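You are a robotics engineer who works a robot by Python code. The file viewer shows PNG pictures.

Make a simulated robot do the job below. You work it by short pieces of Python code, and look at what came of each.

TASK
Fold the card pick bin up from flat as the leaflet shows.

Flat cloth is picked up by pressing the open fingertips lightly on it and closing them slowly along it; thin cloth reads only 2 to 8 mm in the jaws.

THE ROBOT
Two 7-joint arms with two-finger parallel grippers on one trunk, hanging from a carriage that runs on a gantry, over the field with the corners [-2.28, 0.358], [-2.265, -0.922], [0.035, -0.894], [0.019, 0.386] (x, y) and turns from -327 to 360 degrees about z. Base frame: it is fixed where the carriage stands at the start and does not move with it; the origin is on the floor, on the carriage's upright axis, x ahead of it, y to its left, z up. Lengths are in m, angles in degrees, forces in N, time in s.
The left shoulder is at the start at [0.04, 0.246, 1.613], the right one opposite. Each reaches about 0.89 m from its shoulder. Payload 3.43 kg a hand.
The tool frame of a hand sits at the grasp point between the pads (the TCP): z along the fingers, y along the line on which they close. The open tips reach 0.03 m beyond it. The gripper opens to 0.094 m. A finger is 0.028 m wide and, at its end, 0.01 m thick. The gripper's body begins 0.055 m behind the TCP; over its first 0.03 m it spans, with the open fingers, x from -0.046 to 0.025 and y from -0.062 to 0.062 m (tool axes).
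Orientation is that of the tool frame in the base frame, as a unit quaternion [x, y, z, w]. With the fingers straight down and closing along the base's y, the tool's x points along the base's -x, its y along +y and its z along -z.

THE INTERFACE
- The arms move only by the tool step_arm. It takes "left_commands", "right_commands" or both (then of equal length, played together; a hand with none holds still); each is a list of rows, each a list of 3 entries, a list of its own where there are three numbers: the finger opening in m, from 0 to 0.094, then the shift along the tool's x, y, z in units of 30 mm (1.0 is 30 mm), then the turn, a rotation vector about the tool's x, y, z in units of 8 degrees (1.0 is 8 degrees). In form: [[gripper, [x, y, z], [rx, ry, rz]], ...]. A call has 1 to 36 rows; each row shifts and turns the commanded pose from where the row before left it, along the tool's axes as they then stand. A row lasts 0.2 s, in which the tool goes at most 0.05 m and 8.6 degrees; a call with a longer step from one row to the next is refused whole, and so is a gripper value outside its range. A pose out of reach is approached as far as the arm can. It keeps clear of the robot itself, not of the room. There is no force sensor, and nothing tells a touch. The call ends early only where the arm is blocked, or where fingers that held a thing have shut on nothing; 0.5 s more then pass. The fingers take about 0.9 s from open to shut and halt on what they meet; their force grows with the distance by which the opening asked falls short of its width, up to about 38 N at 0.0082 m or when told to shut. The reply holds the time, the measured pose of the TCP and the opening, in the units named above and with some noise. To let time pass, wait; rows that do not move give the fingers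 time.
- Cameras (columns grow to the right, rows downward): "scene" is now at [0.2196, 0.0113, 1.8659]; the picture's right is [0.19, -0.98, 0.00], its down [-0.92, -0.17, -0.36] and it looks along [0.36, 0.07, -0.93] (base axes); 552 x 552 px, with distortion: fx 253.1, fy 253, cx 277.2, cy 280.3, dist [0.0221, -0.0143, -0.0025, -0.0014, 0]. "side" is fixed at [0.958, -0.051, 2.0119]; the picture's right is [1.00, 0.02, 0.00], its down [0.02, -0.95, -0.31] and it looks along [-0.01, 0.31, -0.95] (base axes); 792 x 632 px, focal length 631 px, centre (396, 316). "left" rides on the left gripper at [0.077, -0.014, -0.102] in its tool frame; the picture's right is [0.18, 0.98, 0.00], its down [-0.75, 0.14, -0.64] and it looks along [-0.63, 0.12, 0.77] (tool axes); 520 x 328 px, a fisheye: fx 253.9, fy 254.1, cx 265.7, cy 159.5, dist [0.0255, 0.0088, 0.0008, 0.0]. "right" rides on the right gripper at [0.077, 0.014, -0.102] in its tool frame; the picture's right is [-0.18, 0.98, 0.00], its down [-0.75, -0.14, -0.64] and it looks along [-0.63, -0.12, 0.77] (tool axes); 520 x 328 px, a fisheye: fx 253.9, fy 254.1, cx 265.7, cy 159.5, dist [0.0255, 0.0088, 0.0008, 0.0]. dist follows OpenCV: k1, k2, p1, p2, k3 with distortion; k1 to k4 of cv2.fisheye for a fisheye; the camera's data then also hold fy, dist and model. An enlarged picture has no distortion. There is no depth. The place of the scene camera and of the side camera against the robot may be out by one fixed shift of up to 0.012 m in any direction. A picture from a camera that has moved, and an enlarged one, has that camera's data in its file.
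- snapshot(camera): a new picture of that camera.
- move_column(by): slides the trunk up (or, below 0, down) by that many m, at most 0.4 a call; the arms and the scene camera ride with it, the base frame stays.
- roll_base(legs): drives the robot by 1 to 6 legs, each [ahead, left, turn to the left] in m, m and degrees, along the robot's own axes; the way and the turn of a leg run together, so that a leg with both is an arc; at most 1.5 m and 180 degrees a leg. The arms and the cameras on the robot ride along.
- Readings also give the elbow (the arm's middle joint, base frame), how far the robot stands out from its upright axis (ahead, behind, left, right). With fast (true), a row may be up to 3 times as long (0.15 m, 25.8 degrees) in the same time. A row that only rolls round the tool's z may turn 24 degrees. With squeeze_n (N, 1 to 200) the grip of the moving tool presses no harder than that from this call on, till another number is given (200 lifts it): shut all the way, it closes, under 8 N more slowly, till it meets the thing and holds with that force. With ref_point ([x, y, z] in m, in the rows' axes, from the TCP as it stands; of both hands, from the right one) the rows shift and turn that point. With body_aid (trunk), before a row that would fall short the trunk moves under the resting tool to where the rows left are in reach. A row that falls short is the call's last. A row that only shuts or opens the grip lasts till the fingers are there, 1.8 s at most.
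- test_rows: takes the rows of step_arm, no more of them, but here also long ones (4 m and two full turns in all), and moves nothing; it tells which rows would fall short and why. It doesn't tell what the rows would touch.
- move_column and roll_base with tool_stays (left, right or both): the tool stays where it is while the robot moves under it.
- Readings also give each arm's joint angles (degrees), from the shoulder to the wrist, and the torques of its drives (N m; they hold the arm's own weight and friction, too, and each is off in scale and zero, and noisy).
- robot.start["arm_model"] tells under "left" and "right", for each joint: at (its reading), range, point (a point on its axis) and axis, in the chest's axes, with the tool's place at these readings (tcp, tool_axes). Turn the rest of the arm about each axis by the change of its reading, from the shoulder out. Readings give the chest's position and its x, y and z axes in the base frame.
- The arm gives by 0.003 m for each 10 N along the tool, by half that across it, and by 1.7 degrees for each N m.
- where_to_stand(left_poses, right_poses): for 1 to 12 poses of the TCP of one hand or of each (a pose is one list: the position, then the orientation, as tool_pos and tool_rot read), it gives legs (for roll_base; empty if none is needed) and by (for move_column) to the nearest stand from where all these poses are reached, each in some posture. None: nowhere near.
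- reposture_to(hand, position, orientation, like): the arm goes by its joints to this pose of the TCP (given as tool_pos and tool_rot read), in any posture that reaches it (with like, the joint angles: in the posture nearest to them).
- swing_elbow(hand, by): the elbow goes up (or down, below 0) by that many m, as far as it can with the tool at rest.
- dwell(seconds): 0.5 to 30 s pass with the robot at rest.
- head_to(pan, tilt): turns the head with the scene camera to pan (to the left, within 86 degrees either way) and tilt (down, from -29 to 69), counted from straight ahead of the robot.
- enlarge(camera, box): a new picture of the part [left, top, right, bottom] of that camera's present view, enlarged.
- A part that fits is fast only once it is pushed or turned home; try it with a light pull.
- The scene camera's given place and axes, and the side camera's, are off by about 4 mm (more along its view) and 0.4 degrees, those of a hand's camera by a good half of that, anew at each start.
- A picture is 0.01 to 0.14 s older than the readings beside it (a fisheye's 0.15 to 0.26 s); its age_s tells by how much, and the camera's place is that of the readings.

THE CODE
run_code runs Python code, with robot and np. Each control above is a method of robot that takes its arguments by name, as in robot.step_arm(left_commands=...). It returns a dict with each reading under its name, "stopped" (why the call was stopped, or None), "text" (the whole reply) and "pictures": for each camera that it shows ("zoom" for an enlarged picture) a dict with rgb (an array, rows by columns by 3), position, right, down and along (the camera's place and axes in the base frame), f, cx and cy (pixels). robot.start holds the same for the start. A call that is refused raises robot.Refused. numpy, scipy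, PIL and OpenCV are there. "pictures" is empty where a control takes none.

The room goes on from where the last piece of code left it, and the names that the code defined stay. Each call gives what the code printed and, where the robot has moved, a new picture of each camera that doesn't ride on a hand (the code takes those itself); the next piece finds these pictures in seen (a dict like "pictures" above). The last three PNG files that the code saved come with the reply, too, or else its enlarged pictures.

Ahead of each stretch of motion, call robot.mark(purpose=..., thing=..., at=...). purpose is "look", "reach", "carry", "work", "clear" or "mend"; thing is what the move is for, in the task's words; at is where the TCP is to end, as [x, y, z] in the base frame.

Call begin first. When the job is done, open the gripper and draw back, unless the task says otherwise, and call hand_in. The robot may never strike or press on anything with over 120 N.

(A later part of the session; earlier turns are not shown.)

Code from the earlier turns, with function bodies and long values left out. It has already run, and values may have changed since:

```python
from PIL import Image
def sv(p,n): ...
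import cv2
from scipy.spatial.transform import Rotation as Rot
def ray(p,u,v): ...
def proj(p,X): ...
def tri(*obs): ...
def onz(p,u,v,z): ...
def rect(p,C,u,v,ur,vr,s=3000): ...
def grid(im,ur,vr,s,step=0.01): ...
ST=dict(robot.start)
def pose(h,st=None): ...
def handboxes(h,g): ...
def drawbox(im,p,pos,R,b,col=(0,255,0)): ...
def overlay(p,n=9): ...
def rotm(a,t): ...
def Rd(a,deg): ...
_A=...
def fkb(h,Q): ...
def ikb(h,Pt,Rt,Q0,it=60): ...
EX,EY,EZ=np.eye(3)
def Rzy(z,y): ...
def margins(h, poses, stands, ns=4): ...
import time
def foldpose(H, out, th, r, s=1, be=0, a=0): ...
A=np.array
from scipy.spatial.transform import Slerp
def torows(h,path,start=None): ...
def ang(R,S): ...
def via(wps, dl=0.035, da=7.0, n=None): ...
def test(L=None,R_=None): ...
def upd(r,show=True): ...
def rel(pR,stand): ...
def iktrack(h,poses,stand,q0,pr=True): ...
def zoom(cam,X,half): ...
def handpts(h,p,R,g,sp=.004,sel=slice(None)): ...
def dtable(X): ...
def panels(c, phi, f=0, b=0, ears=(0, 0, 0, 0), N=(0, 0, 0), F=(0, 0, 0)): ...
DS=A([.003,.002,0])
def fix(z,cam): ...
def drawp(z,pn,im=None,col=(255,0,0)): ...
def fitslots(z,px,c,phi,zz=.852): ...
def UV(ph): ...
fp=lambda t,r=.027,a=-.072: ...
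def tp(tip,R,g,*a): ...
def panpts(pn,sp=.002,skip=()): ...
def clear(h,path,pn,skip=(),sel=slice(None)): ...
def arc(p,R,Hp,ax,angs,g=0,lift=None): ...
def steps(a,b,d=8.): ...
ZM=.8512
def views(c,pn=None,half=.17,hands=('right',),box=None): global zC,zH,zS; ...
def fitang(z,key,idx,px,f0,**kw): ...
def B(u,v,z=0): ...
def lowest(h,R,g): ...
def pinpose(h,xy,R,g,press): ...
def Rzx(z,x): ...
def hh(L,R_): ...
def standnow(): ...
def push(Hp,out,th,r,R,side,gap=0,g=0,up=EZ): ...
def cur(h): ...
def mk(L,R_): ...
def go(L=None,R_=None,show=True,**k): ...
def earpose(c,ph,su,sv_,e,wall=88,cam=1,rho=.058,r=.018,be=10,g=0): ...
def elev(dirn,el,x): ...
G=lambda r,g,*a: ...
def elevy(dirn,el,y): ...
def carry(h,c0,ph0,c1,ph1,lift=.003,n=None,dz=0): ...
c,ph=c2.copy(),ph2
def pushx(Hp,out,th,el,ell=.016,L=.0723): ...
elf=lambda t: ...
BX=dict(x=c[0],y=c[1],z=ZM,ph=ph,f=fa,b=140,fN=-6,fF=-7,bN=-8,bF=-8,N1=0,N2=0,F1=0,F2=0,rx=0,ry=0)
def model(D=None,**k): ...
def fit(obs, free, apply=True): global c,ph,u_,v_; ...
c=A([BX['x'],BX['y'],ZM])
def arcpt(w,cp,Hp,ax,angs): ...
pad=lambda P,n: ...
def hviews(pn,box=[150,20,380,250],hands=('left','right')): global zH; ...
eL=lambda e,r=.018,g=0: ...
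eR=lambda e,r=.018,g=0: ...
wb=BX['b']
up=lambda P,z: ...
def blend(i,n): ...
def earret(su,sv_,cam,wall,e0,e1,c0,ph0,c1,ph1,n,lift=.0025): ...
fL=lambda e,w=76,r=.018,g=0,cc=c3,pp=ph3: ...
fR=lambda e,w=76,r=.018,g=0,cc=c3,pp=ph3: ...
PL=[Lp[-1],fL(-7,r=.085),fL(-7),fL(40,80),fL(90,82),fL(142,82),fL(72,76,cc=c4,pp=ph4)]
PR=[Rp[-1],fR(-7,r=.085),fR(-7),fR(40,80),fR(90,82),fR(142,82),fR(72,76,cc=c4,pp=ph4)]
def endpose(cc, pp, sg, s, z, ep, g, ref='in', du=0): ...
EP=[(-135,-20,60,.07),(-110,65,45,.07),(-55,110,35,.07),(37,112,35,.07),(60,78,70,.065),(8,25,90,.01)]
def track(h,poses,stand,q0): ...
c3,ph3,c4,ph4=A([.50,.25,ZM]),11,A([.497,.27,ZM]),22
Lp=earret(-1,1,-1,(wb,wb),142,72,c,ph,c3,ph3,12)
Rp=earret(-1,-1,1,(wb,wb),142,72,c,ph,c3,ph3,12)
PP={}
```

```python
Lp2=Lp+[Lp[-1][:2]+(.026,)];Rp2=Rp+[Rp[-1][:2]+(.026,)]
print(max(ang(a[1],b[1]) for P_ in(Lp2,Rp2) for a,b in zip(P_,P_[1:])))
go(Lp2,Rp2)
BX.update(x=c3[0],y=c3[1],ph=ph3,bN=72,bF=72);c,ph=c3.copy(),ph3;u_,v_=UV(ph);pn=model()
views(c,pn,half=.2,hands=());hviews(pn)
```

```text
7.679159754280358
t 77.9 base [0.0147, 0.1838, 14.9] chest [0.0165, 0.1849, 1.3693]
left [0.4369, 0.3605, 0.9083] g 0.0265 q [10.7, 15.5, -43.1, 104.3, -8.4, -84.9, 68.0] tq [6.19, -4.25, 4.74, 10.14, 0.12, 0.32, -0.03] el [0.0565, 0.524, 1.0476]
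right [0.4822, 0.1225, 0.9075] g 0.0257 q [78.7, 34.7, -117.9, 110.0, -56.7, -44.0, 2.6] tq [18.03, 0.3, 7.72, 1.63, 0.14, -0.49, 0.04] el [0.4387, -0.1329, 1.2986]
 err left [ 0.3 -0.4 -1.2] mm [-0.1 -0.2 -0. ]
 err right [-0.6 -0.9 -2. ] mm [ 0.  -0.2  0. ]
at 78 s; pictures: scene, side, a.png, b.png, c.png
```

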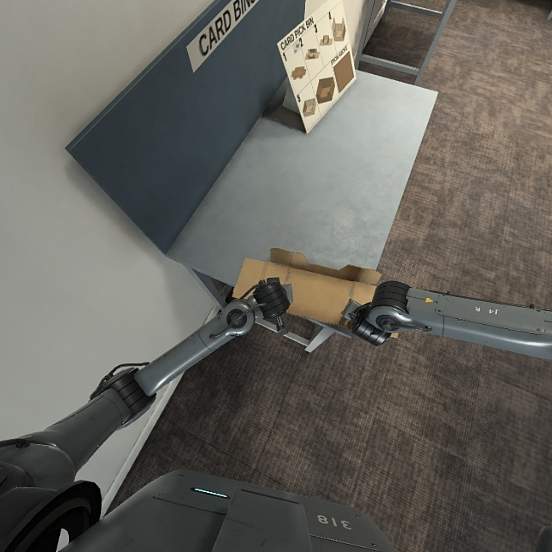

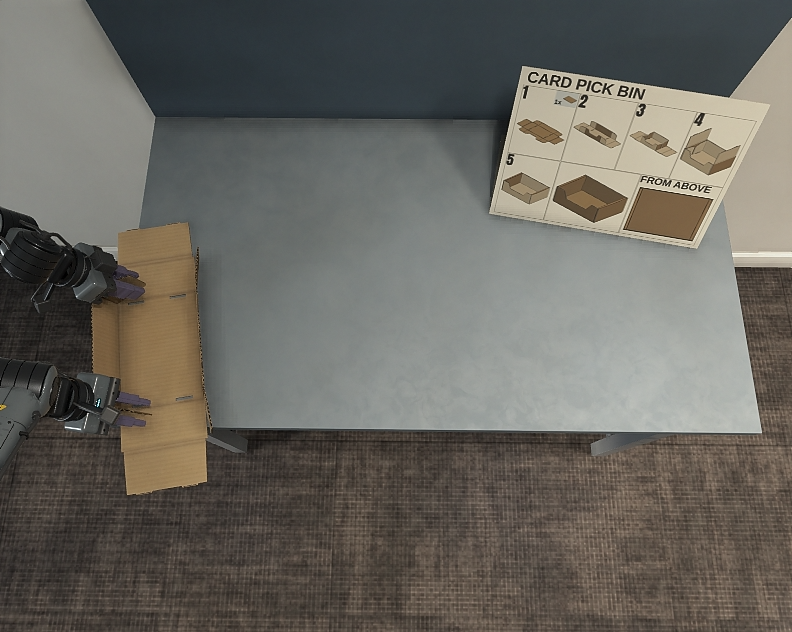

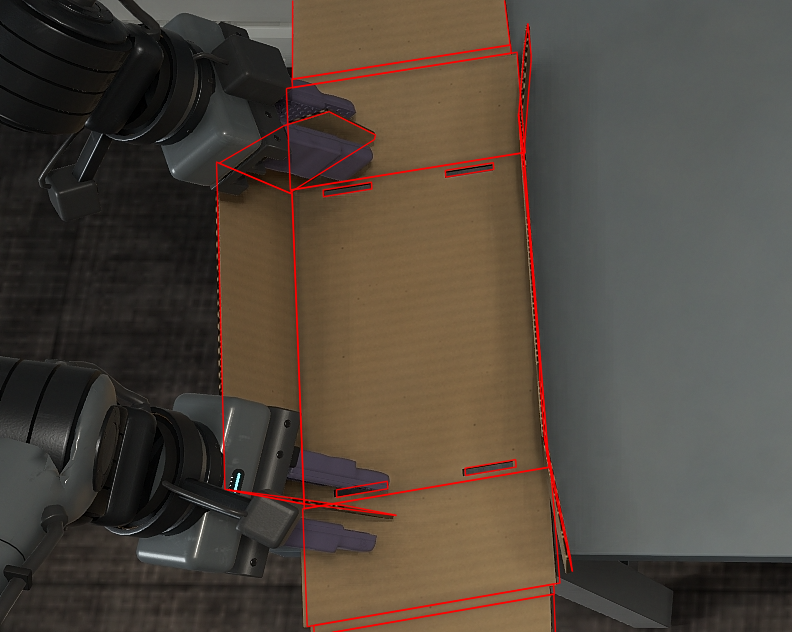

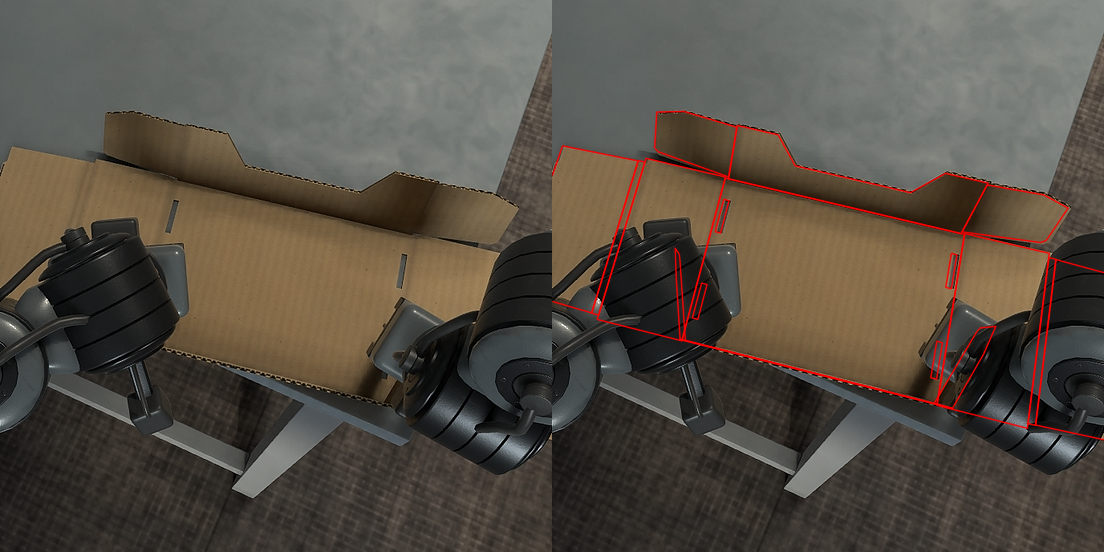

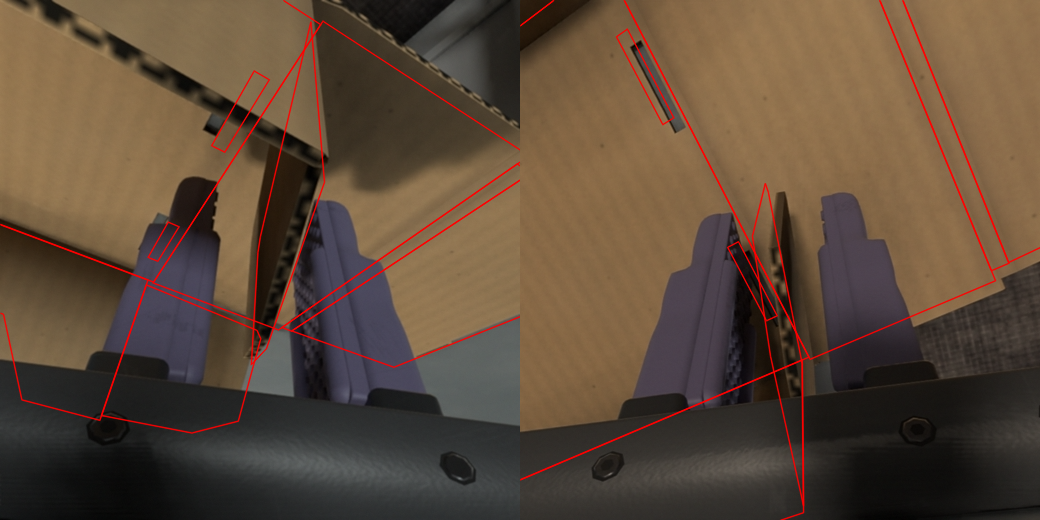

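```python
fit([(zS,'slot11',None,(469.5,170.5)),(zS,'slot-11',None,(347.5,189.5)),(zS,'slot1-1',None,(488,468.5))],['x','y','ph']);xs=A([BX['x'],BX['y']])
fit([(zH['right'],'slot1-1',None,(138,86)),(zH['right'],'No',3,(484,287)),(zH['left'],'b',2,(323,162)),(zH['left'],'slot-11',1,(204,127))],['x','y'])
print(A([BX['x'],BX['y']])-xs)
DS=DS+A([.002,.001,0]);BX.update(x=xs[0]-.002,y=xs[1]-.001);c=A([BX['x'],BX['y'],ZM]);pn=model()
PP={};fE={}
for h,sg in(('left',1),('right',-1)):
    fE[h]=lambda e,w,r=.018,cc=None,pp=None,g=0,sg=sg:earpose(c if cc is None else cc,ph if pp is None else pp,1,sg,e,w,sg,r=r,rho=.055,be=4,g=g)
    p,R,g=cur(h);t=fE[h](-7,77,.084,g=.03);mid=Slerp([0,1],Rot.from_matrix([R,t[1]]))
    PP[h]=via([cur(h),(p-R[:,2]*.03,R,g,.02),(p-R[:,2]*.064,R,g,.025),tp(B(.02,sg*.14,.103),mid(.45).as_matrix(),.03),t],da=8.4)
    clear(h,PP[h],pn)
hh(PP['left'],PP['right'])
test(*[PP[h]+[fE[h](-7,77),fE[h](20,84),fE[h](90,86)] for h in PP])
```

```text
{'x': 0.5, 'y': 0.249, 'ph': 10.5699} res mm [ 0.  -0.1 -0.2 -0.2  0.1  0.3]
{'x': 0.5011, 'y': 0.2472} res mm [ -2.6  -5.5  -0.5  -2.8  -4.3   7.4  13.2 -19.3]
[ 0.001  -0.0018]
left 12bF/42 12bF/64 15bF/86 18bF/90 20bF/93 21bF/96 25bF/98 29bF/100 33bF/101 37bF/101 43bF/101 46fF/100 38fF/98 31fF/95 26fF/92 22fF/87 19fF/81 20fF/75
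right 10bN/41 10bN/62 14bN/83 19bN/89 21bN/93 21bN/96 25bN/99 29bN/101 33bN/102 37bN/102 43bN/102 45fN/101 37fN/99 30fN/95 25fN/92 22fN/87 19fN/81 21fN/75
hand-hand [101, 99, 97, 127, 145, 155, 164, 173, 183, 190, 198, 193, 185, 177, 171, 166, 161, 145]
rows [21, 21] left hand would fall short: row 8, 9, 10, 11, 12, 13, 14, 15, 16, 17, 18, 19, 20, 21 (row 8: the arm would meet the robot's body; short by 0.005 m and 2.0 degrees; another posture of the arm reaches the last pose; with body_aid the robot looks for a place from which the rows are in reach)
at 78 s; pictures: scene, side
```

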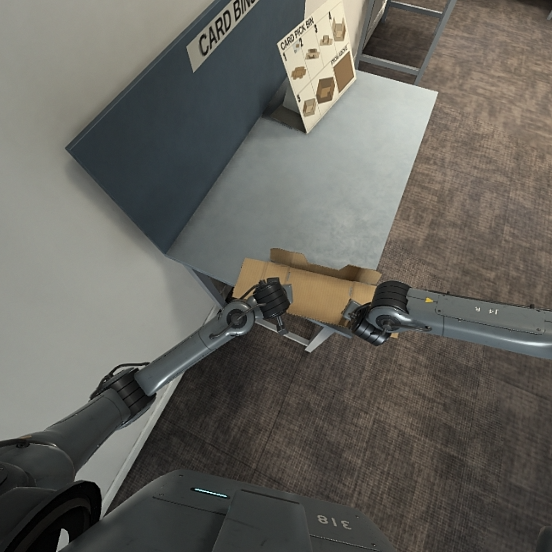

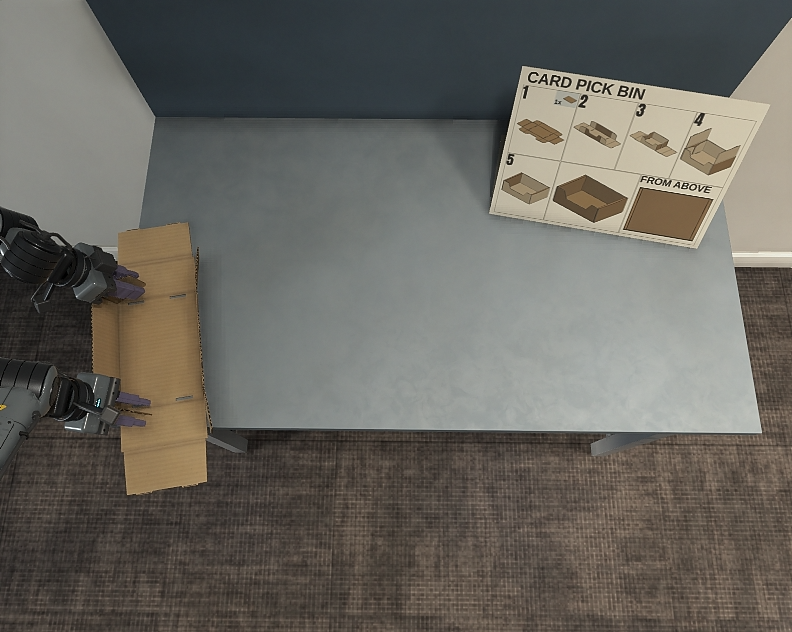

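```python
h='left';sg=1;p,R,g=cur(h)
def var(tilt,roll,vv,w=77):
    t=fE[h](-7,w,.084,g=.03);mid=Slerp([0,1],Rot.from_matrix([R,t[1]]))
    Rm=Rzx(R[:,2]*(1-tilt)+t[1][:,2]*tilt,mid(roll).as_matrix()[:,0])
    return via([cur(h),(p-R[:,2]*.03,R,g,.02),(p-R[:,2]*.064,R,g,.025),tp(B(.02,vv,.103),Rm,.03),t],da=8.4)
for a in [(.2,.6,.14),(.1,.8,.14),(.3,.6,.16),(.45,.45,.17),(.6,.3,.14)]:
    print(a);test(var(*a)+[fE[h](-7,77)]+[fE[h](e,86) for e in steps(-7,142,15)],PP['right']+[fE['right'](-7,77)]+[fE['right'](e,86) for e in steps(-7,90,15)])
```

```text
(0.2, 0.6, 0.14)
rows [29, 29] left hand would fall short: row 26 (row 26: the arm would meet the robot's body; short by 0.007 m and 7.0 degrees; another posture of the arm reaches the last pose; with body_aid the robot looks for a place from which the rows are in reach)
(0.1, 0.8, 0.14)
rows [30, 30] left hand would fall short: row 27 (row 27: the arm would meet the robot's body; short by 0.01 m and 11.0 degrees; another posture of the arm reaches the last pose; with body_aid the robot looks for a place from which the rows are in reach)
(0.3, 0.6, 0.16)
rows [29, 29] left hand would fall short: row 10, 11, 12, 13, 14, 15, 16, 17, 18, 19, 20, 21, 22, 23, 24, 25, 26, 29 (row 10: the arm would meet the robot's body; short by 0.015 m and 9.0 degrees; another posture of the arm reaches the last pose; with body_aid the robot looks for a place from which the rows are in reach)
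(0.45, 0.45, 0.17)
rows [29, 29] left hand would fall short: row 8, 9, 10, 11, 12, 13, 14, 15, 16, 17, 18, 19, 20, 21, 22, 23, 24, 25, 28, 29 (row 8: the arm would meet the robot's body; short by 0.009 m and 4.0 degrees; another posture of the arm reaches the last pose; with body_aid the robot looks for a place from which the rows are in reach)
(0.6, 0.3, 0.14)
rows [29, 29] left hand would fall short: row 8, 9, 10, 11, 12, 13, 14, 15, 16, 17, 18, 19, 20, 21, 22, 23, 24, 25, 28, 29 (row 8: the arm would meet the robot's body; short by 0.015 m and 8.0 degrees; another posture of the arm reaches the last pose; with body_aid the robot looks for a place from which the rows are in reach)
at 78 s; pictures: scene, side
```

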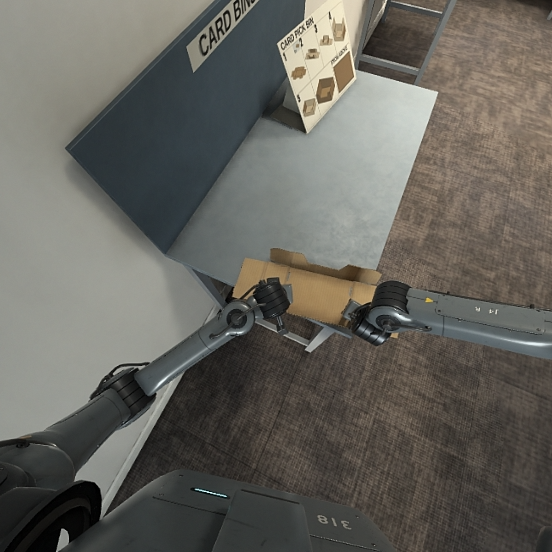

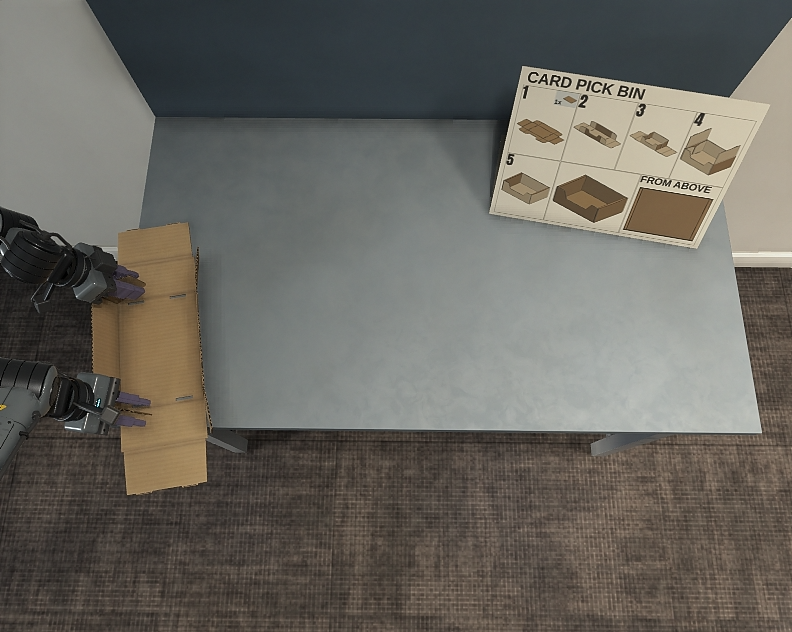

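```python
fE['left']=lambda e,w,r=.018,cc=None,pp=None,g=0:earpose(c if cc is None else cc,ph if pp is None else pp,1,1,e,w,-1,r=r,rho=.055,be=4,g=g)
t=fE['left'](-7,77,.10,g=.026)
o=iktrack('left',[t,fE['left'](-7,77),fE['left'](40,86),fE['left'](90,86),fE['left'](142,86),fE['left'](72,86,cc=c4,pp=ph4)],standnow(),[80,5,-125,50,-68,20,-110]);qB=o[0][0]
upL=(p-R[:,2]*.075,R,g)
qA=iktrack('left',[upL],standnow(),ST['left_joint angles'])[0][0]
sd=standnow();Rb=Rd(EZ,sd[2]);Q=A([qA+(qB-qA)*s for s in np.linspace(0,1,11)]);pp_,RR_,Ps,_=fkb('left',Q)
pa=[(Rb@a+[sd[0],sd[1],sd[3]],Rb@b,.026) for a,b in zip(pp_,RR_)]
for w,J in zip(pa,Ps): print(w[0],w[1][:,2],Rb@J[3]+[sd[0],sd[1],sd[3]])
clear('left',pa,pn);hh(pa,PP['right'][-1:])
```

```text
[  88.  -15. -147.   30.  -56.   60. -134.] 0.0759 elbow [0.33 0.41 1.33]
   [  78.  -16. -147.   25.  -49.   57. -129.] 0.1012 elbow [0.32 0.41 1.28]
   [  81.    1. -121.   53.  -66.   14.  -89.] 0.0479 elbow [0.32 0.5  1.3 ]
   [  81.   -0. -120.   56.  -65.   15.  -34.] 0.0 elbow [0.32 0.49 1.3 ]
   [  79.   -7. -119.   45.  -63.   18.   15.] 0.0 elbow [0.32 0.45 1.29]
   [  83.    8. -120.   68.  -62.   12.  -39.] 0.0 elbow [0.31 0.54 1.31]
   [  9.  15. -43. 117.  -5. -97.  63.] 0.0 elbow [0.05 0.52 1.04]
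[0.4077 0.3512 0.978 ] [ 0.3861  0.1297 -0.9133] [0.0459 0.5178 1.0442]
[0.4522 0.2574 0.9715] [ 0.5454 -0.0448 -0.837 ] [0.0911 0.5075 1.0525]
[0.4674 0.1656 0.9609] [ 0.5981 -0.2545 -0.76  ] [0.1342 0.4973 1.067 ]
[0.4578 0.0923 0.939 ] [ 0.5391 -0.4488 -0.7127] [0.1744 0.4871 1.0873]
[0.4356 0.0513 0.9042] [ 0.3947 -0.5797 -0.7128] [0.2108 0.4768 1.1126]
[0.4163 0.0503 0.863 ] [ 0.2103 -0.6188 -0.7569] [0.243  0.4666 1.1422]
[0.4133 0.0878 0.828 ] [ 0.0318 -0.5673 -0.8229] [0.2705 0.4563 1.1754]
[0.433  0.1536 0.8145] [-0.1092 -0.4535 -0.8845] [0.293  0.4458 1.2115]
[0.4735 0.232  0.8345] [-0.2    -0.3205 -0.9259] [0.3104 0.4351 1.2498]
[0.5261 0.3062 0.8931] [-0.2388 -0.2079 -0.9486] [0.3226 0.424  1.2898]
[0.5792 0.3621 0.9876] [-0.2246 -0.1388 -0.9645] [0.3293 0.4123 1.3308]
left 23bF/96 50b/88 18bN/74 17bN/53 8b/47 0b/22 0bN/-5 0b/-35 0base/-52 5base/6 35f/102
hand-hand [209, 167, 107, 108, 142, 110, 94, 79, 82, 36, 49]
at 78 s; pictures: none, as the robot has not moved
```

```python
fE['left']=lambda e,w,r=.018,cc=None,pp=None,g=0:earpose(c if cc is None else cc,ph if pp is None else pp,1,1,e,w,1,r=r,rho=.044+(r-.018)*.1,be=-12,g=g)
fE['right']=lambda e,w,r=.018,cc=None,pp=None,g=0:earpose(c if cc is None else cc,ph if pp is None else pp,1,-1,e,w,-1,r=r,rho=.056,be=7,g=g)
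for es in((142,142),(142,120),(142,100),(120,142),(100,142)): hh([fE['left'](es[0],86)],[fE['right'](es[1],86)])
h='left';p,R,g=cur(h)
for a in [(.2,.6,.14),(.3,.6,.14)]:
    print(a);test(var(*a)+[fE[h](-7,77)]+[fE[h](e,86) for e in steps(-7,142,15)]+[fE[h](e,86) for e in (120,100,85)]+[fE[h](72,86,cc=c4,pp=ph4)],PP['right']+[fE['right'](-7,77)]+[fE['right'](e,86) for e in steps(-7,100,15)])
```

```text
hand-hand [6]
hand-hand [3]
hand-hand [11]
hand-hand [42]
hand-hand [70]
(0.2, 0.6, 0.14)
rows [33, 33] every row is in reach
(0.3, 0.6, 0.14)
rows [33, 33] left hand would fall short: row 10, 11, 12, 13, 14, 15, 16, 17, 18, 19, 21, 22, 23, 24, 25, 26, 27, 28, 29, 30, 31, 32, 33 (row 10: the arm would meet the robot's body; short by 0.006 m and 3.0 degrees; another posture of the arm reaches the last pose; with body_aid the robot looks for a place from which the rows are in reach)
at 78 s; pictures: scene, side
```

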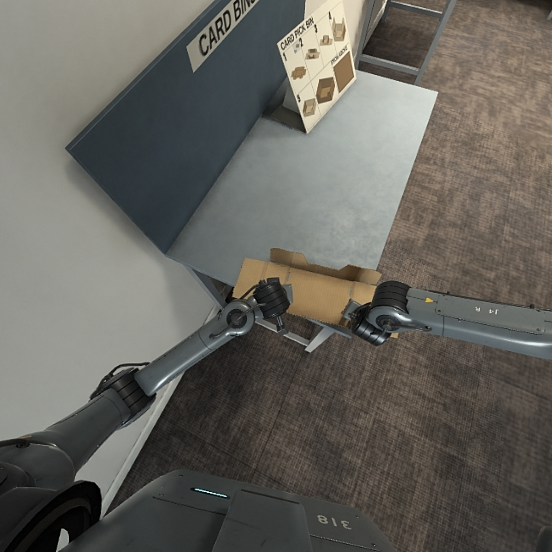

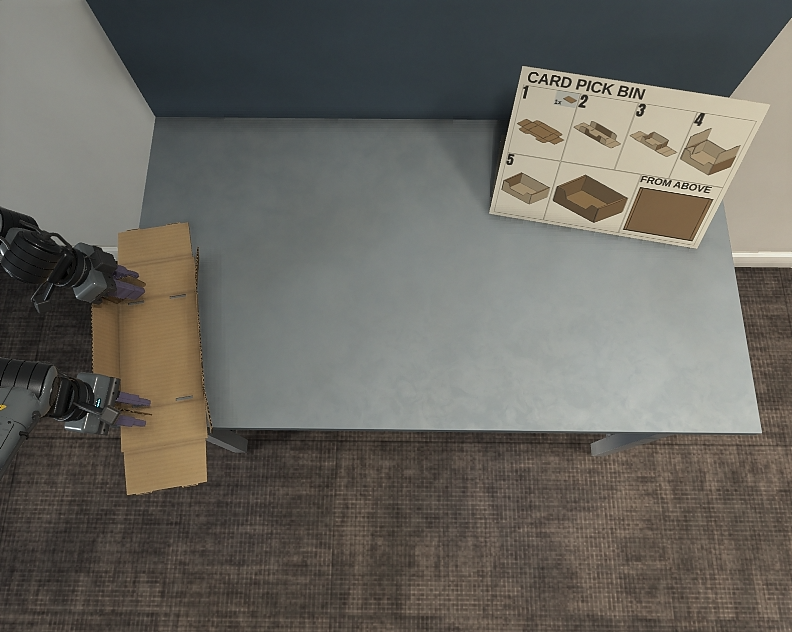

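```python
for es in((142,72),(142,50),(142,20)): hh([fE['left'](es[0],86)],[fE['right'](es[1],86)])
h='left';p,R,g=cur(h);PP['left']=var(.15,.65,.14)
h='right';p,R,g=cur(h);t=fE[h](-7,77,.084,g=.03);mid=Slerp([0,1],Rot.from_matrix([R,t[1]]))
PP[h]=via([cur(h),(p-R[:,2]*.03,R,g,.02),(p-R[:,2]*.064,R,g,.025),tp(B(.02,-.14,.103),mid(.45).as_matrix(),.03),t],da=8.4)
for h in PP: clear(h,PP[h],pn)
hh(PP['left'],PP['right'])
r=robot.test_rows(**mk(PP['left'],PP['right']));print(r['text']);assert 'every row' in r['text']
robot.mark(purpose="reach",thing="ears of the front wall",at=t[0].tolist())
go(PP['left'],PP['right']);views(c,pn,half=.2,hands=());hviews(pn)
```

```text
hand-hand [25]
hand-hand [42]
hand-hand [39]
left 12bF/42 12bF/66 15bF/86 16bF/89 17bF/91 18bF/93 18bF/94 20bF/94 21bF/95 23bF/95 27bF/95 34bF/96 43bF/96 42fF/95 32fF/93 24fF/87 19fF/80 21fF/73
right 10bN/42 10bN/63 14bN/83 19bN/89 21bN/93 21bN/96 25bN/99 29bN/101 33bN/102 37bN/102 43bN/102 45fN/101 37fN/99 30fN/96 25fN/91 21fN/86 19fN/81 20fN/75
hand-hand [101, 99, 97, 120, 139, 146, 152, 160, 169, 174, 180, 188, 187, 182, 178, 175, 175, 171]
every row is in reach
t 83.1 base [0.0146, 0.1837, 14.9] chest [0.0167, 0.1852, 1.3683]
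left [0.5737, 0.427, 0.9592] g 0.0296 q [44.2, -13.7, 7.5, 48.3, -9.0, -106.6, -85.1] tq [13.96, -5.28, -1.95, 10.14, -0.22, 0.0, 0.1] el [0.2554, 0.4241, 1.1545]
right [0.6329, 0.1135, 0.9599] g 0.0286 q [89.5, 8.4, -133.6, 48.2, -69.5, 31.6, -142.6] tq [25.81, 0.62, 4.95, -4.5, -0.32, 0.05, 0.12] el [0.4517, 0.0187, 1.342]
 err left [-2.1  0.3 -0.9] mm [-0.1  0.1 -0.3]
 err right [-0.9 -0.2 -0.7] mm [-0.2  0.1  0.4]
at 83 s; pictures: scene, side, a.png, b.png, c.png
```

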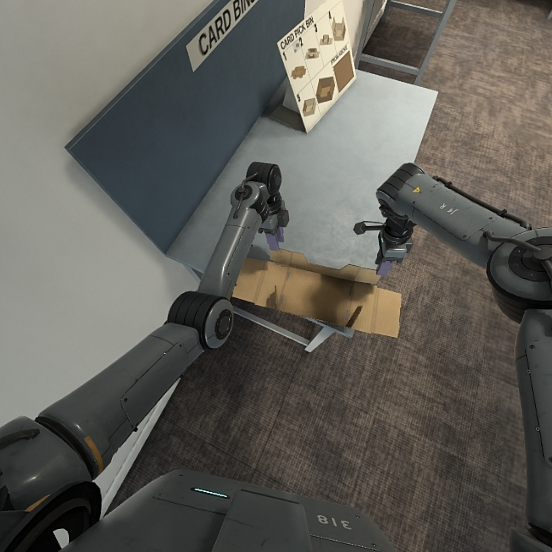

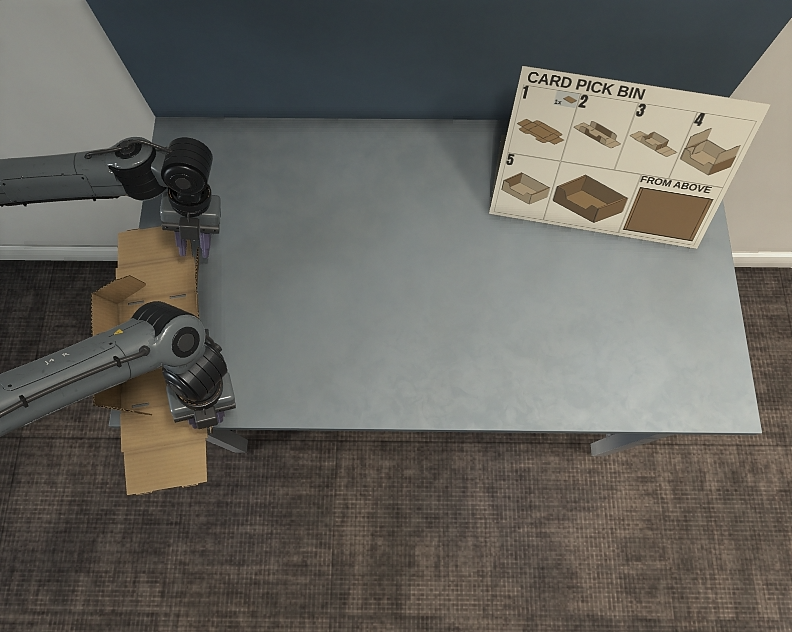

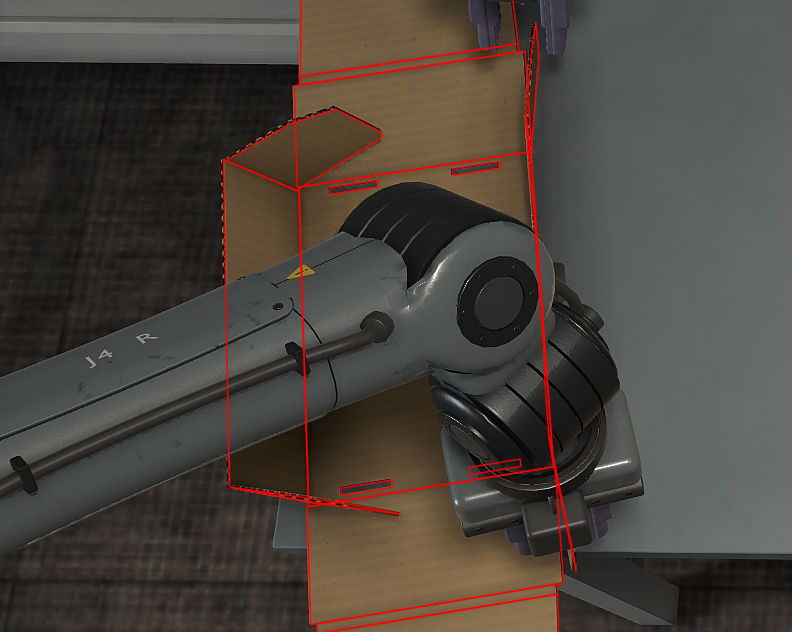

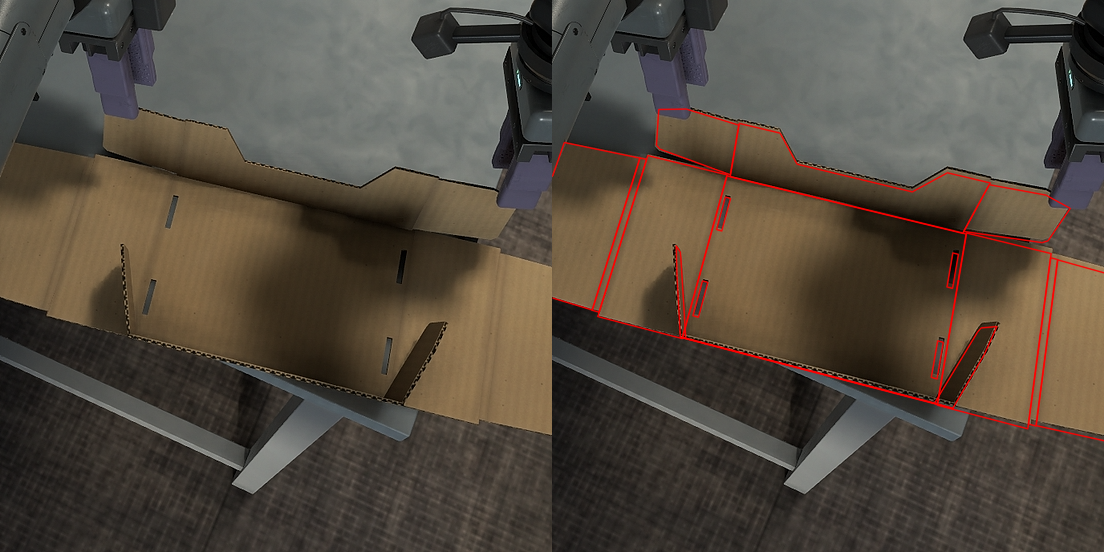

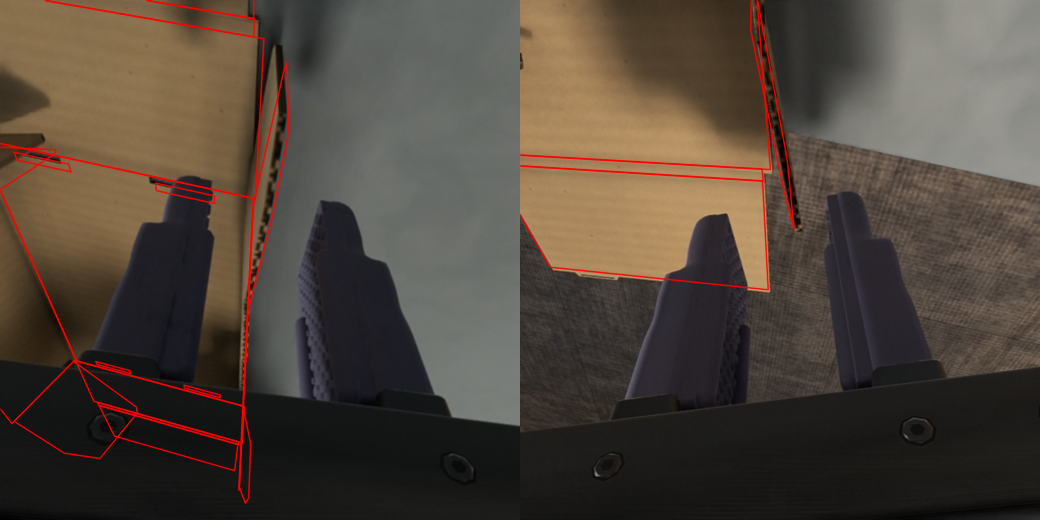

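```python
Lp=via([cur('left'),fE['left'](-7,76.5,g=.022)],dl=.018)+[fE['left'](-7,76.5)];Rp=via([cur('right'),fE['right'](-7,76.5,g=.022)],dl=.018)+[fE['right'](-7,76.5)]
clear('left',Lp,pn);clear('right',Rp,pn)
eLs=steps(-7,142,8)+[142,142]+steps(142,80,8);eRs=[-7]*10+list(np.linspace(-7,55,12)[1:])+steps(55,142,8)
n=len(eRs);eLs+=[80]*(n-len(eLs));ws=np.interp(np.arange(n),[-1,7],[76.5,86])
Lq=up([fE['left'](e,w) for e,w in zip(eLs,ws)],.001);Rq=up([fE['right'](e,w) for e,w in zip(eRs,ws)],.001)
hh(Lq,Rq);print(n)
for i in range(6,n,4):
    m=model(f=ws[i],fF=eLs[i],fN=eRs[i]);clear('left',[Lq[i]],m,skip=('fF',));clear('right',[Rq[i]],m,skip=('fN',))
go(Lp,Rp)
assert ST['left_gripper_width']>.003 and ST['right_gripper_width']>.003
r=robot.test_rows(**mk(Lq,Rq));print(r['text'])
if 'every row' in r['text']:
    robot.mark(purpose="work",thing="ears of the front wall",at=Rq[-1][0].tolist())
    go(Lq,Rq);pn=model(f=86,fF=80,fN=142);views(c,pn,half=.2,hands=());hviews(pn)
```

```text
left 12fF/57 10fF/41 10fF/25 9fF/9 1fF/11
right 12fN/59 11fN/43 10fN/27 10fN/11 2fN/13
hand-hand [167, 168, 165, 163, 160, 155, 148, 141, 133, 125, 118, 112, 106, 101, 98, 90, 74, 58, 41, 42, 40, 54, 67, 75, 82, 86, 89, 90, 90, 87, 86, 87]
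32
left 19Fo/20
right 17No/17
left 19Fo/21
right 17No/17
left 19base/21
right 17No/19
left 8f/19
right 18No/20
left 16f/20
right 19No/21
left 20base/21
right 19base/21
left 19Fo/21
right 12f/20
t 85.6 base [0.0147, 0.1838, 14.9] chest [0.0168, 0.1854, 1.3683]
left [0.562, 0.4182, 0.8969] g 0.0066 q [42.2, -12.7, 6.3, 41.4, -9.4, -97.9, -84.6] tq [14.29, -5.62, -1.17, 9.46, -0.32, -0.02, -0.04] el [0.2516, 0.428, 1.145]
right [0.6186, 0.1119, 0.8964] g 0.0067 q [82.3, 6.4, -135.3, 43.3, -64.6, 30.3, -141.4] tq [24.72, 0.05, 4.08, -4.58, -0.35, 0.1, 0.1] el [0.444, 0.0263, 1.3004]
 err left [-0.   0.7  1.1] mm [ 0.1 -0.1  0.2]
 err right [-1.   0.9  0.2] mm [-0.  -0.3  0.2]
every row is in reach
t 93.5 base [0.0147, 0.1838, 14.9] chest [0.0158, 0.1867, 1.3694]
left [0.5091, 0.3663, 0.904] g 0.0066 q [17.0, -6.5, -19.0, 82.4, -14.4, -92.4, 20.2] tq [9.64, -9.14, -0.23, 12.27, -0.19, 0.41, 0.02] el [0.1253, 0.419, 1.0579]
right [0.556, 0.193, 0.9] g 0.0067 q [71.1, 19.3, -95.3, 61.9, -72.9, -0.1, 8.1] tq [22.61, -0.53, 7.72, 0.74, 0.08, -0.09, 0.1] el [0.4426, -0.0456, 1.262]
 err left [1.5 0.8 1.1] mm [ 0.1 -0.1 -0.1]
 err right [-1.1 -1.2 -2.1] mm [0.4 0.1 0.3]
at 93 s; pictures: scene, side, a.png, b.png, c.png
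```

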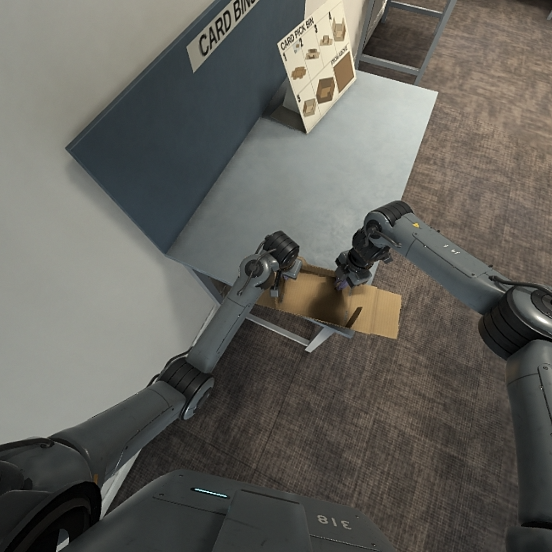

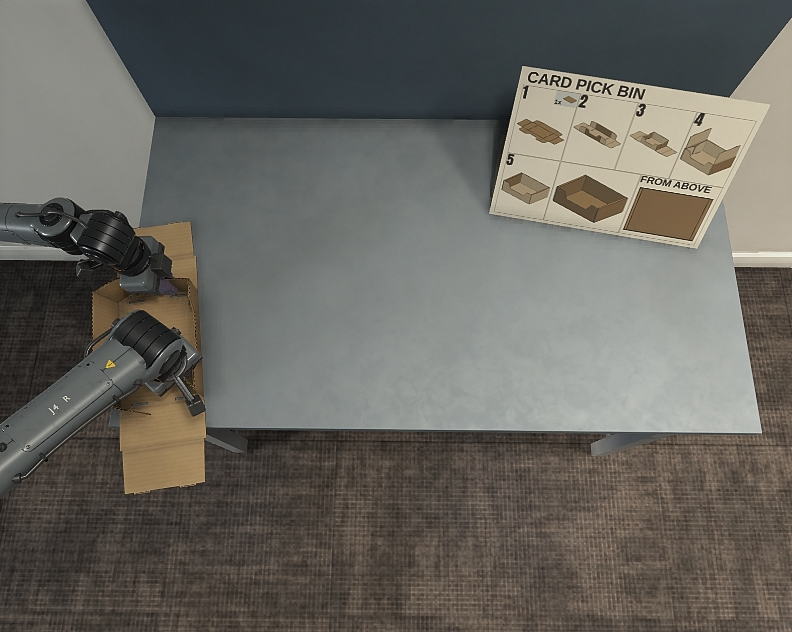

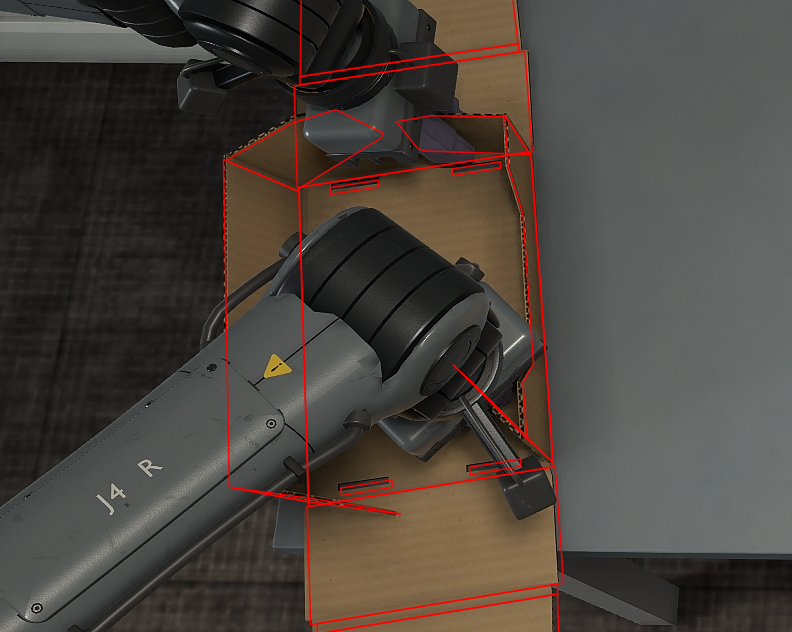

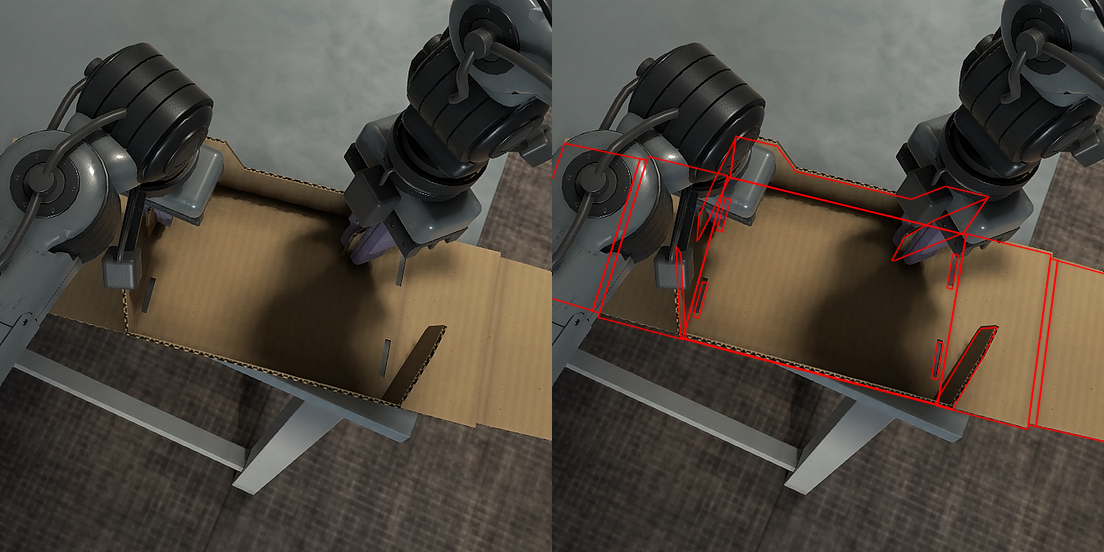

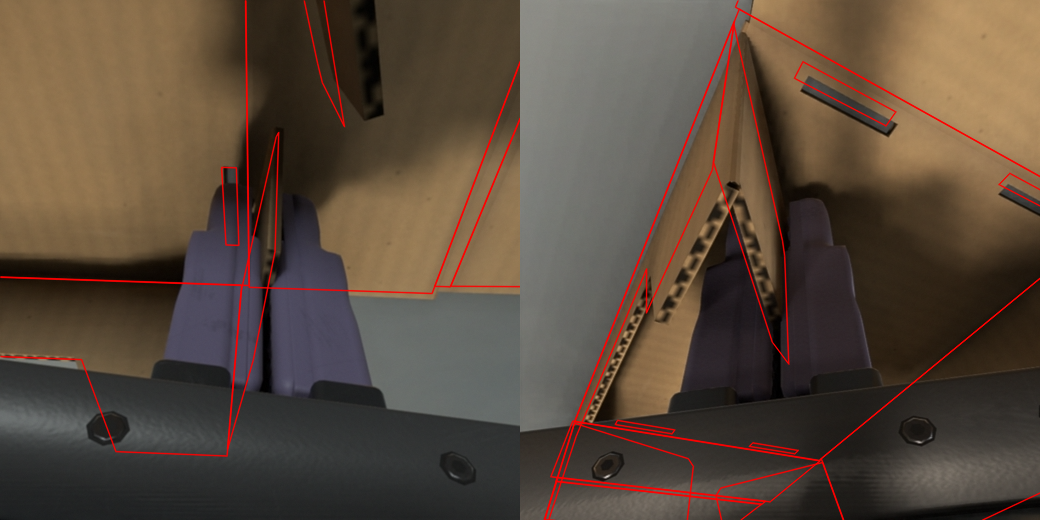

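```python
import math
def sim(path,mu=1.,k=220.,off=((0,0),(0,0)),sub=40,q0=None,th0=None,mut=.5):
    # path rows: (s,z of tip centre, eps, g) in mm ; both hands mirrored
    q=np.zeros(9) if q0 is None else q0.copy();t0=np.zeros(6) if th0 is None else th0.copy();fr={};out=[];KN=3.
    Ls=(74,6.2,71);prev=None
    def geom(q):
        E=[]
        for e,sg in enumerate((1,-1)):
            P=[A([q[0]+sg*108*math.cos(q[2]),q[1]+sg*108*math.sin(q[2])])];a=sg*q[2]
            for j in range(3): a+=q[3+3*e+j];P.append(P[-1]+Ls[j]*A([sg*math.cos(a),math.sin(a)]))
            E.append(P)
        return E
    def jac(E,e,j,X):
        J=np.zeros((2,9));J[0,0]=J[1,1]=1;J[:,2]=(-(X[1]-q[1]),X[0]-q[0]);sg=(1,-1)[e]
        for i in range(j+1): d=X-E[e][i];J[:,3+3*e+i]=(-sg*d[1],sg*d[0])
        return J
    def frame(row,e):
        sg=(1,-1)[e];ep=math.radians(row[2]);return A([sg*(108-row[0]-off[e][0]),row[1]+off[e][1]]),A([-sg*math.cos(ep),-math.sin(ep)]),A([-sg*math.sin(ep),math.cos(ep)])
    Cd=np.diag([.3,.3,3000]+[1500,400,400]*2);dq=np.zeros(9);path=A(path,float)
    for i in range(1,len(path)):
        for s_ in range(1,sub+1):
            row=path[i-1]+(path[i]-path[i-1])*s_/sub;prev=row if prev is None else prev
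            E=geom(q);F=np.zeros(9);K=Cd.copy();th=q[3:];t0=np.maximum(t0,.53*(th-.087))
            F[3:]-=k*(th-t0);K[3:,3:]+=k*np.eye(6);F[1]-=.33;con=[];fs=np.zeros((2,2))
            for e in(0,1):
                a=q[3+3*e];F[3+3*e]-=25*max(0,(a-.6))+3000*max(0,a-1.59);K[3+3*e,3+3*e]+=3000*(a>1.59)
                for j in(0,2): F+=jac(E,e,j,(E[e][j]+E[e][j+1])/2).T@[0,-.048]
                for j in range(4):
                    if E[e][j][1]<0 and (j<2 or abs(E[e][j][0])<110): con.append((('t',e,j),e,j-1,E[e][j],A([0,1.]),-E[e][j][1],np.zeros(2),mut,None))
                O,z,m=frame(row,e);Op,zp,mp=frame(prev,e)
                for f,sd in enumerate((1,-1)):
                    for b,(y0,y1,z0,z1,rr) in enumerate(((0,10,-32,0,2.),(-2.4,15,-85,-30,1.5),(-60,15,-130,-85,1.))):
                        cs=[(y,w) for y in(y0+rr,y1-rr) for w in(z0+rr,z1-rr)]
                        wp=lambda y,w:O+sd*(row[3]/2+y)*m+w*z
                        mv=lambda y,w:wp(y,w)-(Op+sd*(prev[3]/2+y)*mp+w*zp)
                        for ci,(y,w) in enumerate(cs):
                            X=wp(y,w)
                            for j in range(3):
                                d=(E[e][j+1]-E[e][j])/Ls[j];r=X-E[e][j];t=r@d
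                                if 0<t<Ls[j]:
                                    n=t*d-r;D=math.hypot(*n)
                                    if D<rr+1.45: con.append(((e,f,b,ci),e,j,E[e][j]+t*d,n/D,rr+1.45-D,mv(y,w),mu,f))
                        for j in range(1,4):
                            r=E[e][j]-O;y=sd*(r@m)-row[3]/2;w=r@z;yc=min(max(y,y0+rr),y1-rr);wc=min(max(w,z0+rr),z1-rr);D=math.hypot(y-yc,w-wc)
                            if 0<D<rr+1.45: con.append(((e,f,b,'p',j),e,j-1,E[e][j],(E[e][j]-wp(yc,wc))/D,rr+1.45-D,mv(yc,wc),mu,f))
            nf={}
            for key,e,j,X,n,pen,mvv,m_,f in con:
                J=jac(E,e,j,X);t=A([-n[1],n[0]]);fn=KN*pen;x=fr.get(key,0)+t@(J@dq-mvv);x=min(max(x,-m_*pen),m_*pen);nf[key]=x
                F+=J.T@(fn*n-KN*x*t);K+=KN*(np.outer(J.T@n,J.T@n)+(1 if abs(x)<m_*pen*.999 else .15)*np.outer(J.T@t,J.T@t))
                if f is not None: fs[e,f]+=fn
            dq=np.linalg.solve(K,F);q=q+dq;prev=row
        dd=[]
        for e in(0,1):
            O,z,m=frame(row,e);dd.append((O+m*(row[3]/2+3)-E[e][2])@(E[e][3]-E[e][2])/71)
        out.append((q.copy(),fs.copy(),dd,geom(q),[frame(row,e) for e in(0,1)],row.copy(),t0.copy()))
    return out
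def ctr(s,z,ep,g,ref='in'):
    e=np.radians(ep);sg=-1 if ref=='in' else 1;return (s+sg*g/2*np.sin(e),z+sg*g/2*np.cos(e),ep,g)
def chain(a,b):
    dv=lambda t:A([-np.cos(np.radians(t)),np.sin(np.radians(t))]);return 74*dv(a)+6.2*dv(a+b/2),dv(a+b),-dv(a+b+90)
def nominal(a,b,ep,g,d=52):
    H3,t,no=chain(a,b);e=np.radians(ep);z=A([np.cos(e),-np.sin(e)]);m=A([np.sin(e),np.cos(e)])
    if a+b<ep: P=H3+71*t-m*11.45+z*(71-d)
    elif a+b<ep+90: P=H3+(d+2)*t+no*3.45-8*m+2*z
    else: P=H3+(d-4)*t+no*3.45-2*m+2*z
    return ctr(*P,ep,g)
def show(out,name,idx,cols=4):
    ims=[]
    for i in idx:
        q,fs,dd,E,Fr,row,_=out[i];im=np.full((300,420,3),255,np.uint8);T=lambda X:np.round((A(X)*[1,-1]+[110,230])*16).astype(np.int32)
        cv2.line(im,(0,232),(420,232),(160,160,160),1)
        cv2.polylines(im,[T(E[1][::-1]+E[0])],False,(160,100,30),2,cv2.LINE_AA,4)
        for O,z,m in Fr:
            for sd in(1,-1):
                cv2.polylines(im,[T([O+sd*(row[3]/2+y)*m+w*z for y,w in((-row[3]/2,-85),(-2.4,-85),(-2.4,-30),(0,-30),(0,0),(10,0),(10,-30),(15,-30),(15,-85),(50-row[3]/2,-85),(50-row[3]/2,-130))])],False,(90,40,140),1,cv2.LINE_AA,4)
        cv2.putText(im,'%d a%d b%d+%d'%(i,*np.degrees(q[3:6])),(5,290),0,.45,(0,0,0));ims.append(im)
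    while len(ims)%cols: ims.append(ims[0]*0)
    Image.fromarray(np.vstack([np.hstack(ims[i:i+cols]) for i in range(0,len(ims),cols)])).save(name)
G0=66
ab=[(-3,-3,58),(3,3,58),(9,10,56),(16,18,52),(24,27,48),(33,36,44),(43,44,40),(54,50,37),(66,54,35),(78,56,35),(88,57,35)]
P1=[nominal(a,b,e,G0) for a,b,e in ab]
for x in P1: print(np.round(x,1),'outer',np.round(A(ctr(*x))[:2],1))
t=time.time()
for mu in(.3,.6,1.2):
    o=sim(P1,mu,off=((2,1),(-1,-2)));print(mu);[print('  ',q[:2].round(1),np.degrees(q[2:]).round(0),fs.ravel().round(1),np.round(dd)) for q,fs,dd,*_ in o]
print(time.time()-t)
```

```text
[-178.3  -51.4   58.    66. ] outer [-206.3  -68.9]
[-178.3  -27.9   58.    66. ] outer [-206.3  -45.4]
[-172.5   -4.4   56.    66. ] outer [-199.8  -22.9]
[-158.9   20.4   52.    66. ] outer [-184.9    0.1]
[-138.3   44.7   48.    66. ] outer [-162.8   22.7]
[-115.6   63.4   44.    66. ] outer [-138.5   39.7]
[-87.8  77.1  40.   66. ] outer [-109.    51.9]
[-58.   85.2  37.   66. ] outer [-77.9  58.9]
[-27.6  87.6  35.   66. ] outer [-46.6  60.5]
[-1.3 85.5 35.  66. ] outer [-20.2  58.4]
[19.1 80.  35.  66. ] outer [ 0.2 53. ]
0.3
   [-1.3 -0.1] [0. 3. 2. 2. 2. 2. 2.] [1.  0.  0.9 0. ] [65. 66.]
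   [-1.2 -0.5] [0. 9. 5. 5. 9. 5. 5.] [1.4 0.  1.4 0. ] [60. 60.]
   [-1.2 -0.1] [ 0. 12. 13. 12. 12. 13. 12.] [2.5 0.  2.5 0. ] [57. 56.]
   [-1.2 -0.2] [ 0. 21. 18. 16. 20. 18. 16.] [5.7 0.  5.7 0. ] [54. 53.]
   [-0.9 -0.1] [ 0. 31. 22. 20. 30. 21. 19.] [2.8 0.  2.8 0. ] [52. 51.]
   [-0.8 -0.2] [ 0. 39. 28. 25. 38. 27. 25.] [2.8 0.  2.9 0. ] [54. 52.]
   [-0.7 -0.2] [ 0. 45. 34. 31. 45. 34. 31.] [2.8 0.  2.8 0. ] [59. 56.]
   [-0.8 -0.6] [-0. 52. 40. 36. 51. 40. 37.] [4.3 6.8 5.9 5.3] [68. 66.]
   [-6.  -0.7] [-0. 68. 35. 34. 74. 34. 33.] [4.2 5.9 2.4 6.1] [61. 57.]
   [-4.7 -0.6] [-0. 87. 29. 27. 93. 27. 25.] [2.  5.  1.8 7.4] [51. 47.]
0.6
   [-0.8 -0.1] [-0.  3.  2.  2.  2.  2.  2.] [1.  0.  1.4 0. ] [64. 67.]
   [-0.8 -0. ] [-0. 10.  5.  5.  8.  5.  5.] [1.6 0.  2.  0. ] [59. 62.]
   [-2.1 -0.7] [-0. 17.  9.  8. 16.  9.  8.] [2.1 0.  2.5 0. ] [55. 55.]
   [-3.5 -0.4] [-0. 25. 13. 11. 25. 13. 12.] [5.  0.  5.2 0. ] [51. 52.]
   [-5.2 -0.9] [-1. 35. 17. 15. 36. 16. 14.] [2.8 0.  2.9 0. ] [51. 46.]
   [-3.7 -1.2] [-1. 42. 24. 22. 43. 24. 21.] [2.6 0.  3.  0. ] [51. 49.]
   [ 2.9 -0.4] [-0. 46. 35. 32. 48. 30. 27.] [2.9 0.  2.8 0. ] [58. 56.]
   [ 1.1 -1.2] [-0. 53. 40. 35. 49. 41. 38.] [4.1 8.2 4.4 7.6] [67. 69.]
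   [ 2.  -0.8] [ 0. 74. 32. 32. 67. 36. 36.] [3.9 6.5 4.2 6.1] [58. 59.]
   [ 1.5 -0.8] [ 0. 92. 25. 24. 86. 30. 29.] [1.7 7.4 2.1 7.2] [49. 50.]
1.2
   [-1.1 -0.1] [-0.  2.  3.  3.  1.  3.  2.] [2.5 0.  2.5 0. ] [64. 66.]
   [-0.5 -0.1] [-0.  5. 10. 10.  5.  8.  8.] [2.4 0.  2.4 0. ] [60. 62.]
   [ 0.1 -0.1] [-0. 10. 16. 15. 10. 14. 14.] [2.6 0.  2.6 0. ] [56. 58.]
   [-0.8 -0.2] [-0. 21. 18. 17. 18. 20. 18.] [5.8 0.  5.7 0. ] [53. 55.]
   [ 0.1 -0.1] [ 0. 30. 23. 21. 28. 23. 21.] [2.8 0.  2.8 0. ] [52. 53.]
   [ 0.6 -0.2] [ 0. 39. 28. 26. 37. 28. 26.] [2.9 0.  2.9 0. ] [54. 53.]
   [ 1.  -0.2] [ 0. 46. 34. 31. 43. 34. 32.] [2.8 0.  2.8 0. ] [60. 58.]
   [ 0.5 -0.7] [-0. 53. 40. 35. 50. 41. 37.] [4.3 6.3 6.4 0.3] [68. 65.]
   [-1.4 -0.8] [ 0. 71. 33. 34. 70. 35. 35.] [4.1 6.3 2.4 6.9] [60. 58.]
   [ 0.6 -0.8] [ 0. 91. 25. 25. 87. 29. 29.] [1.9 6.5 1.9 7.7] [50. 49.]
0.9834740161895752
at 93 s; pictures: none, as the robot has not moved
```

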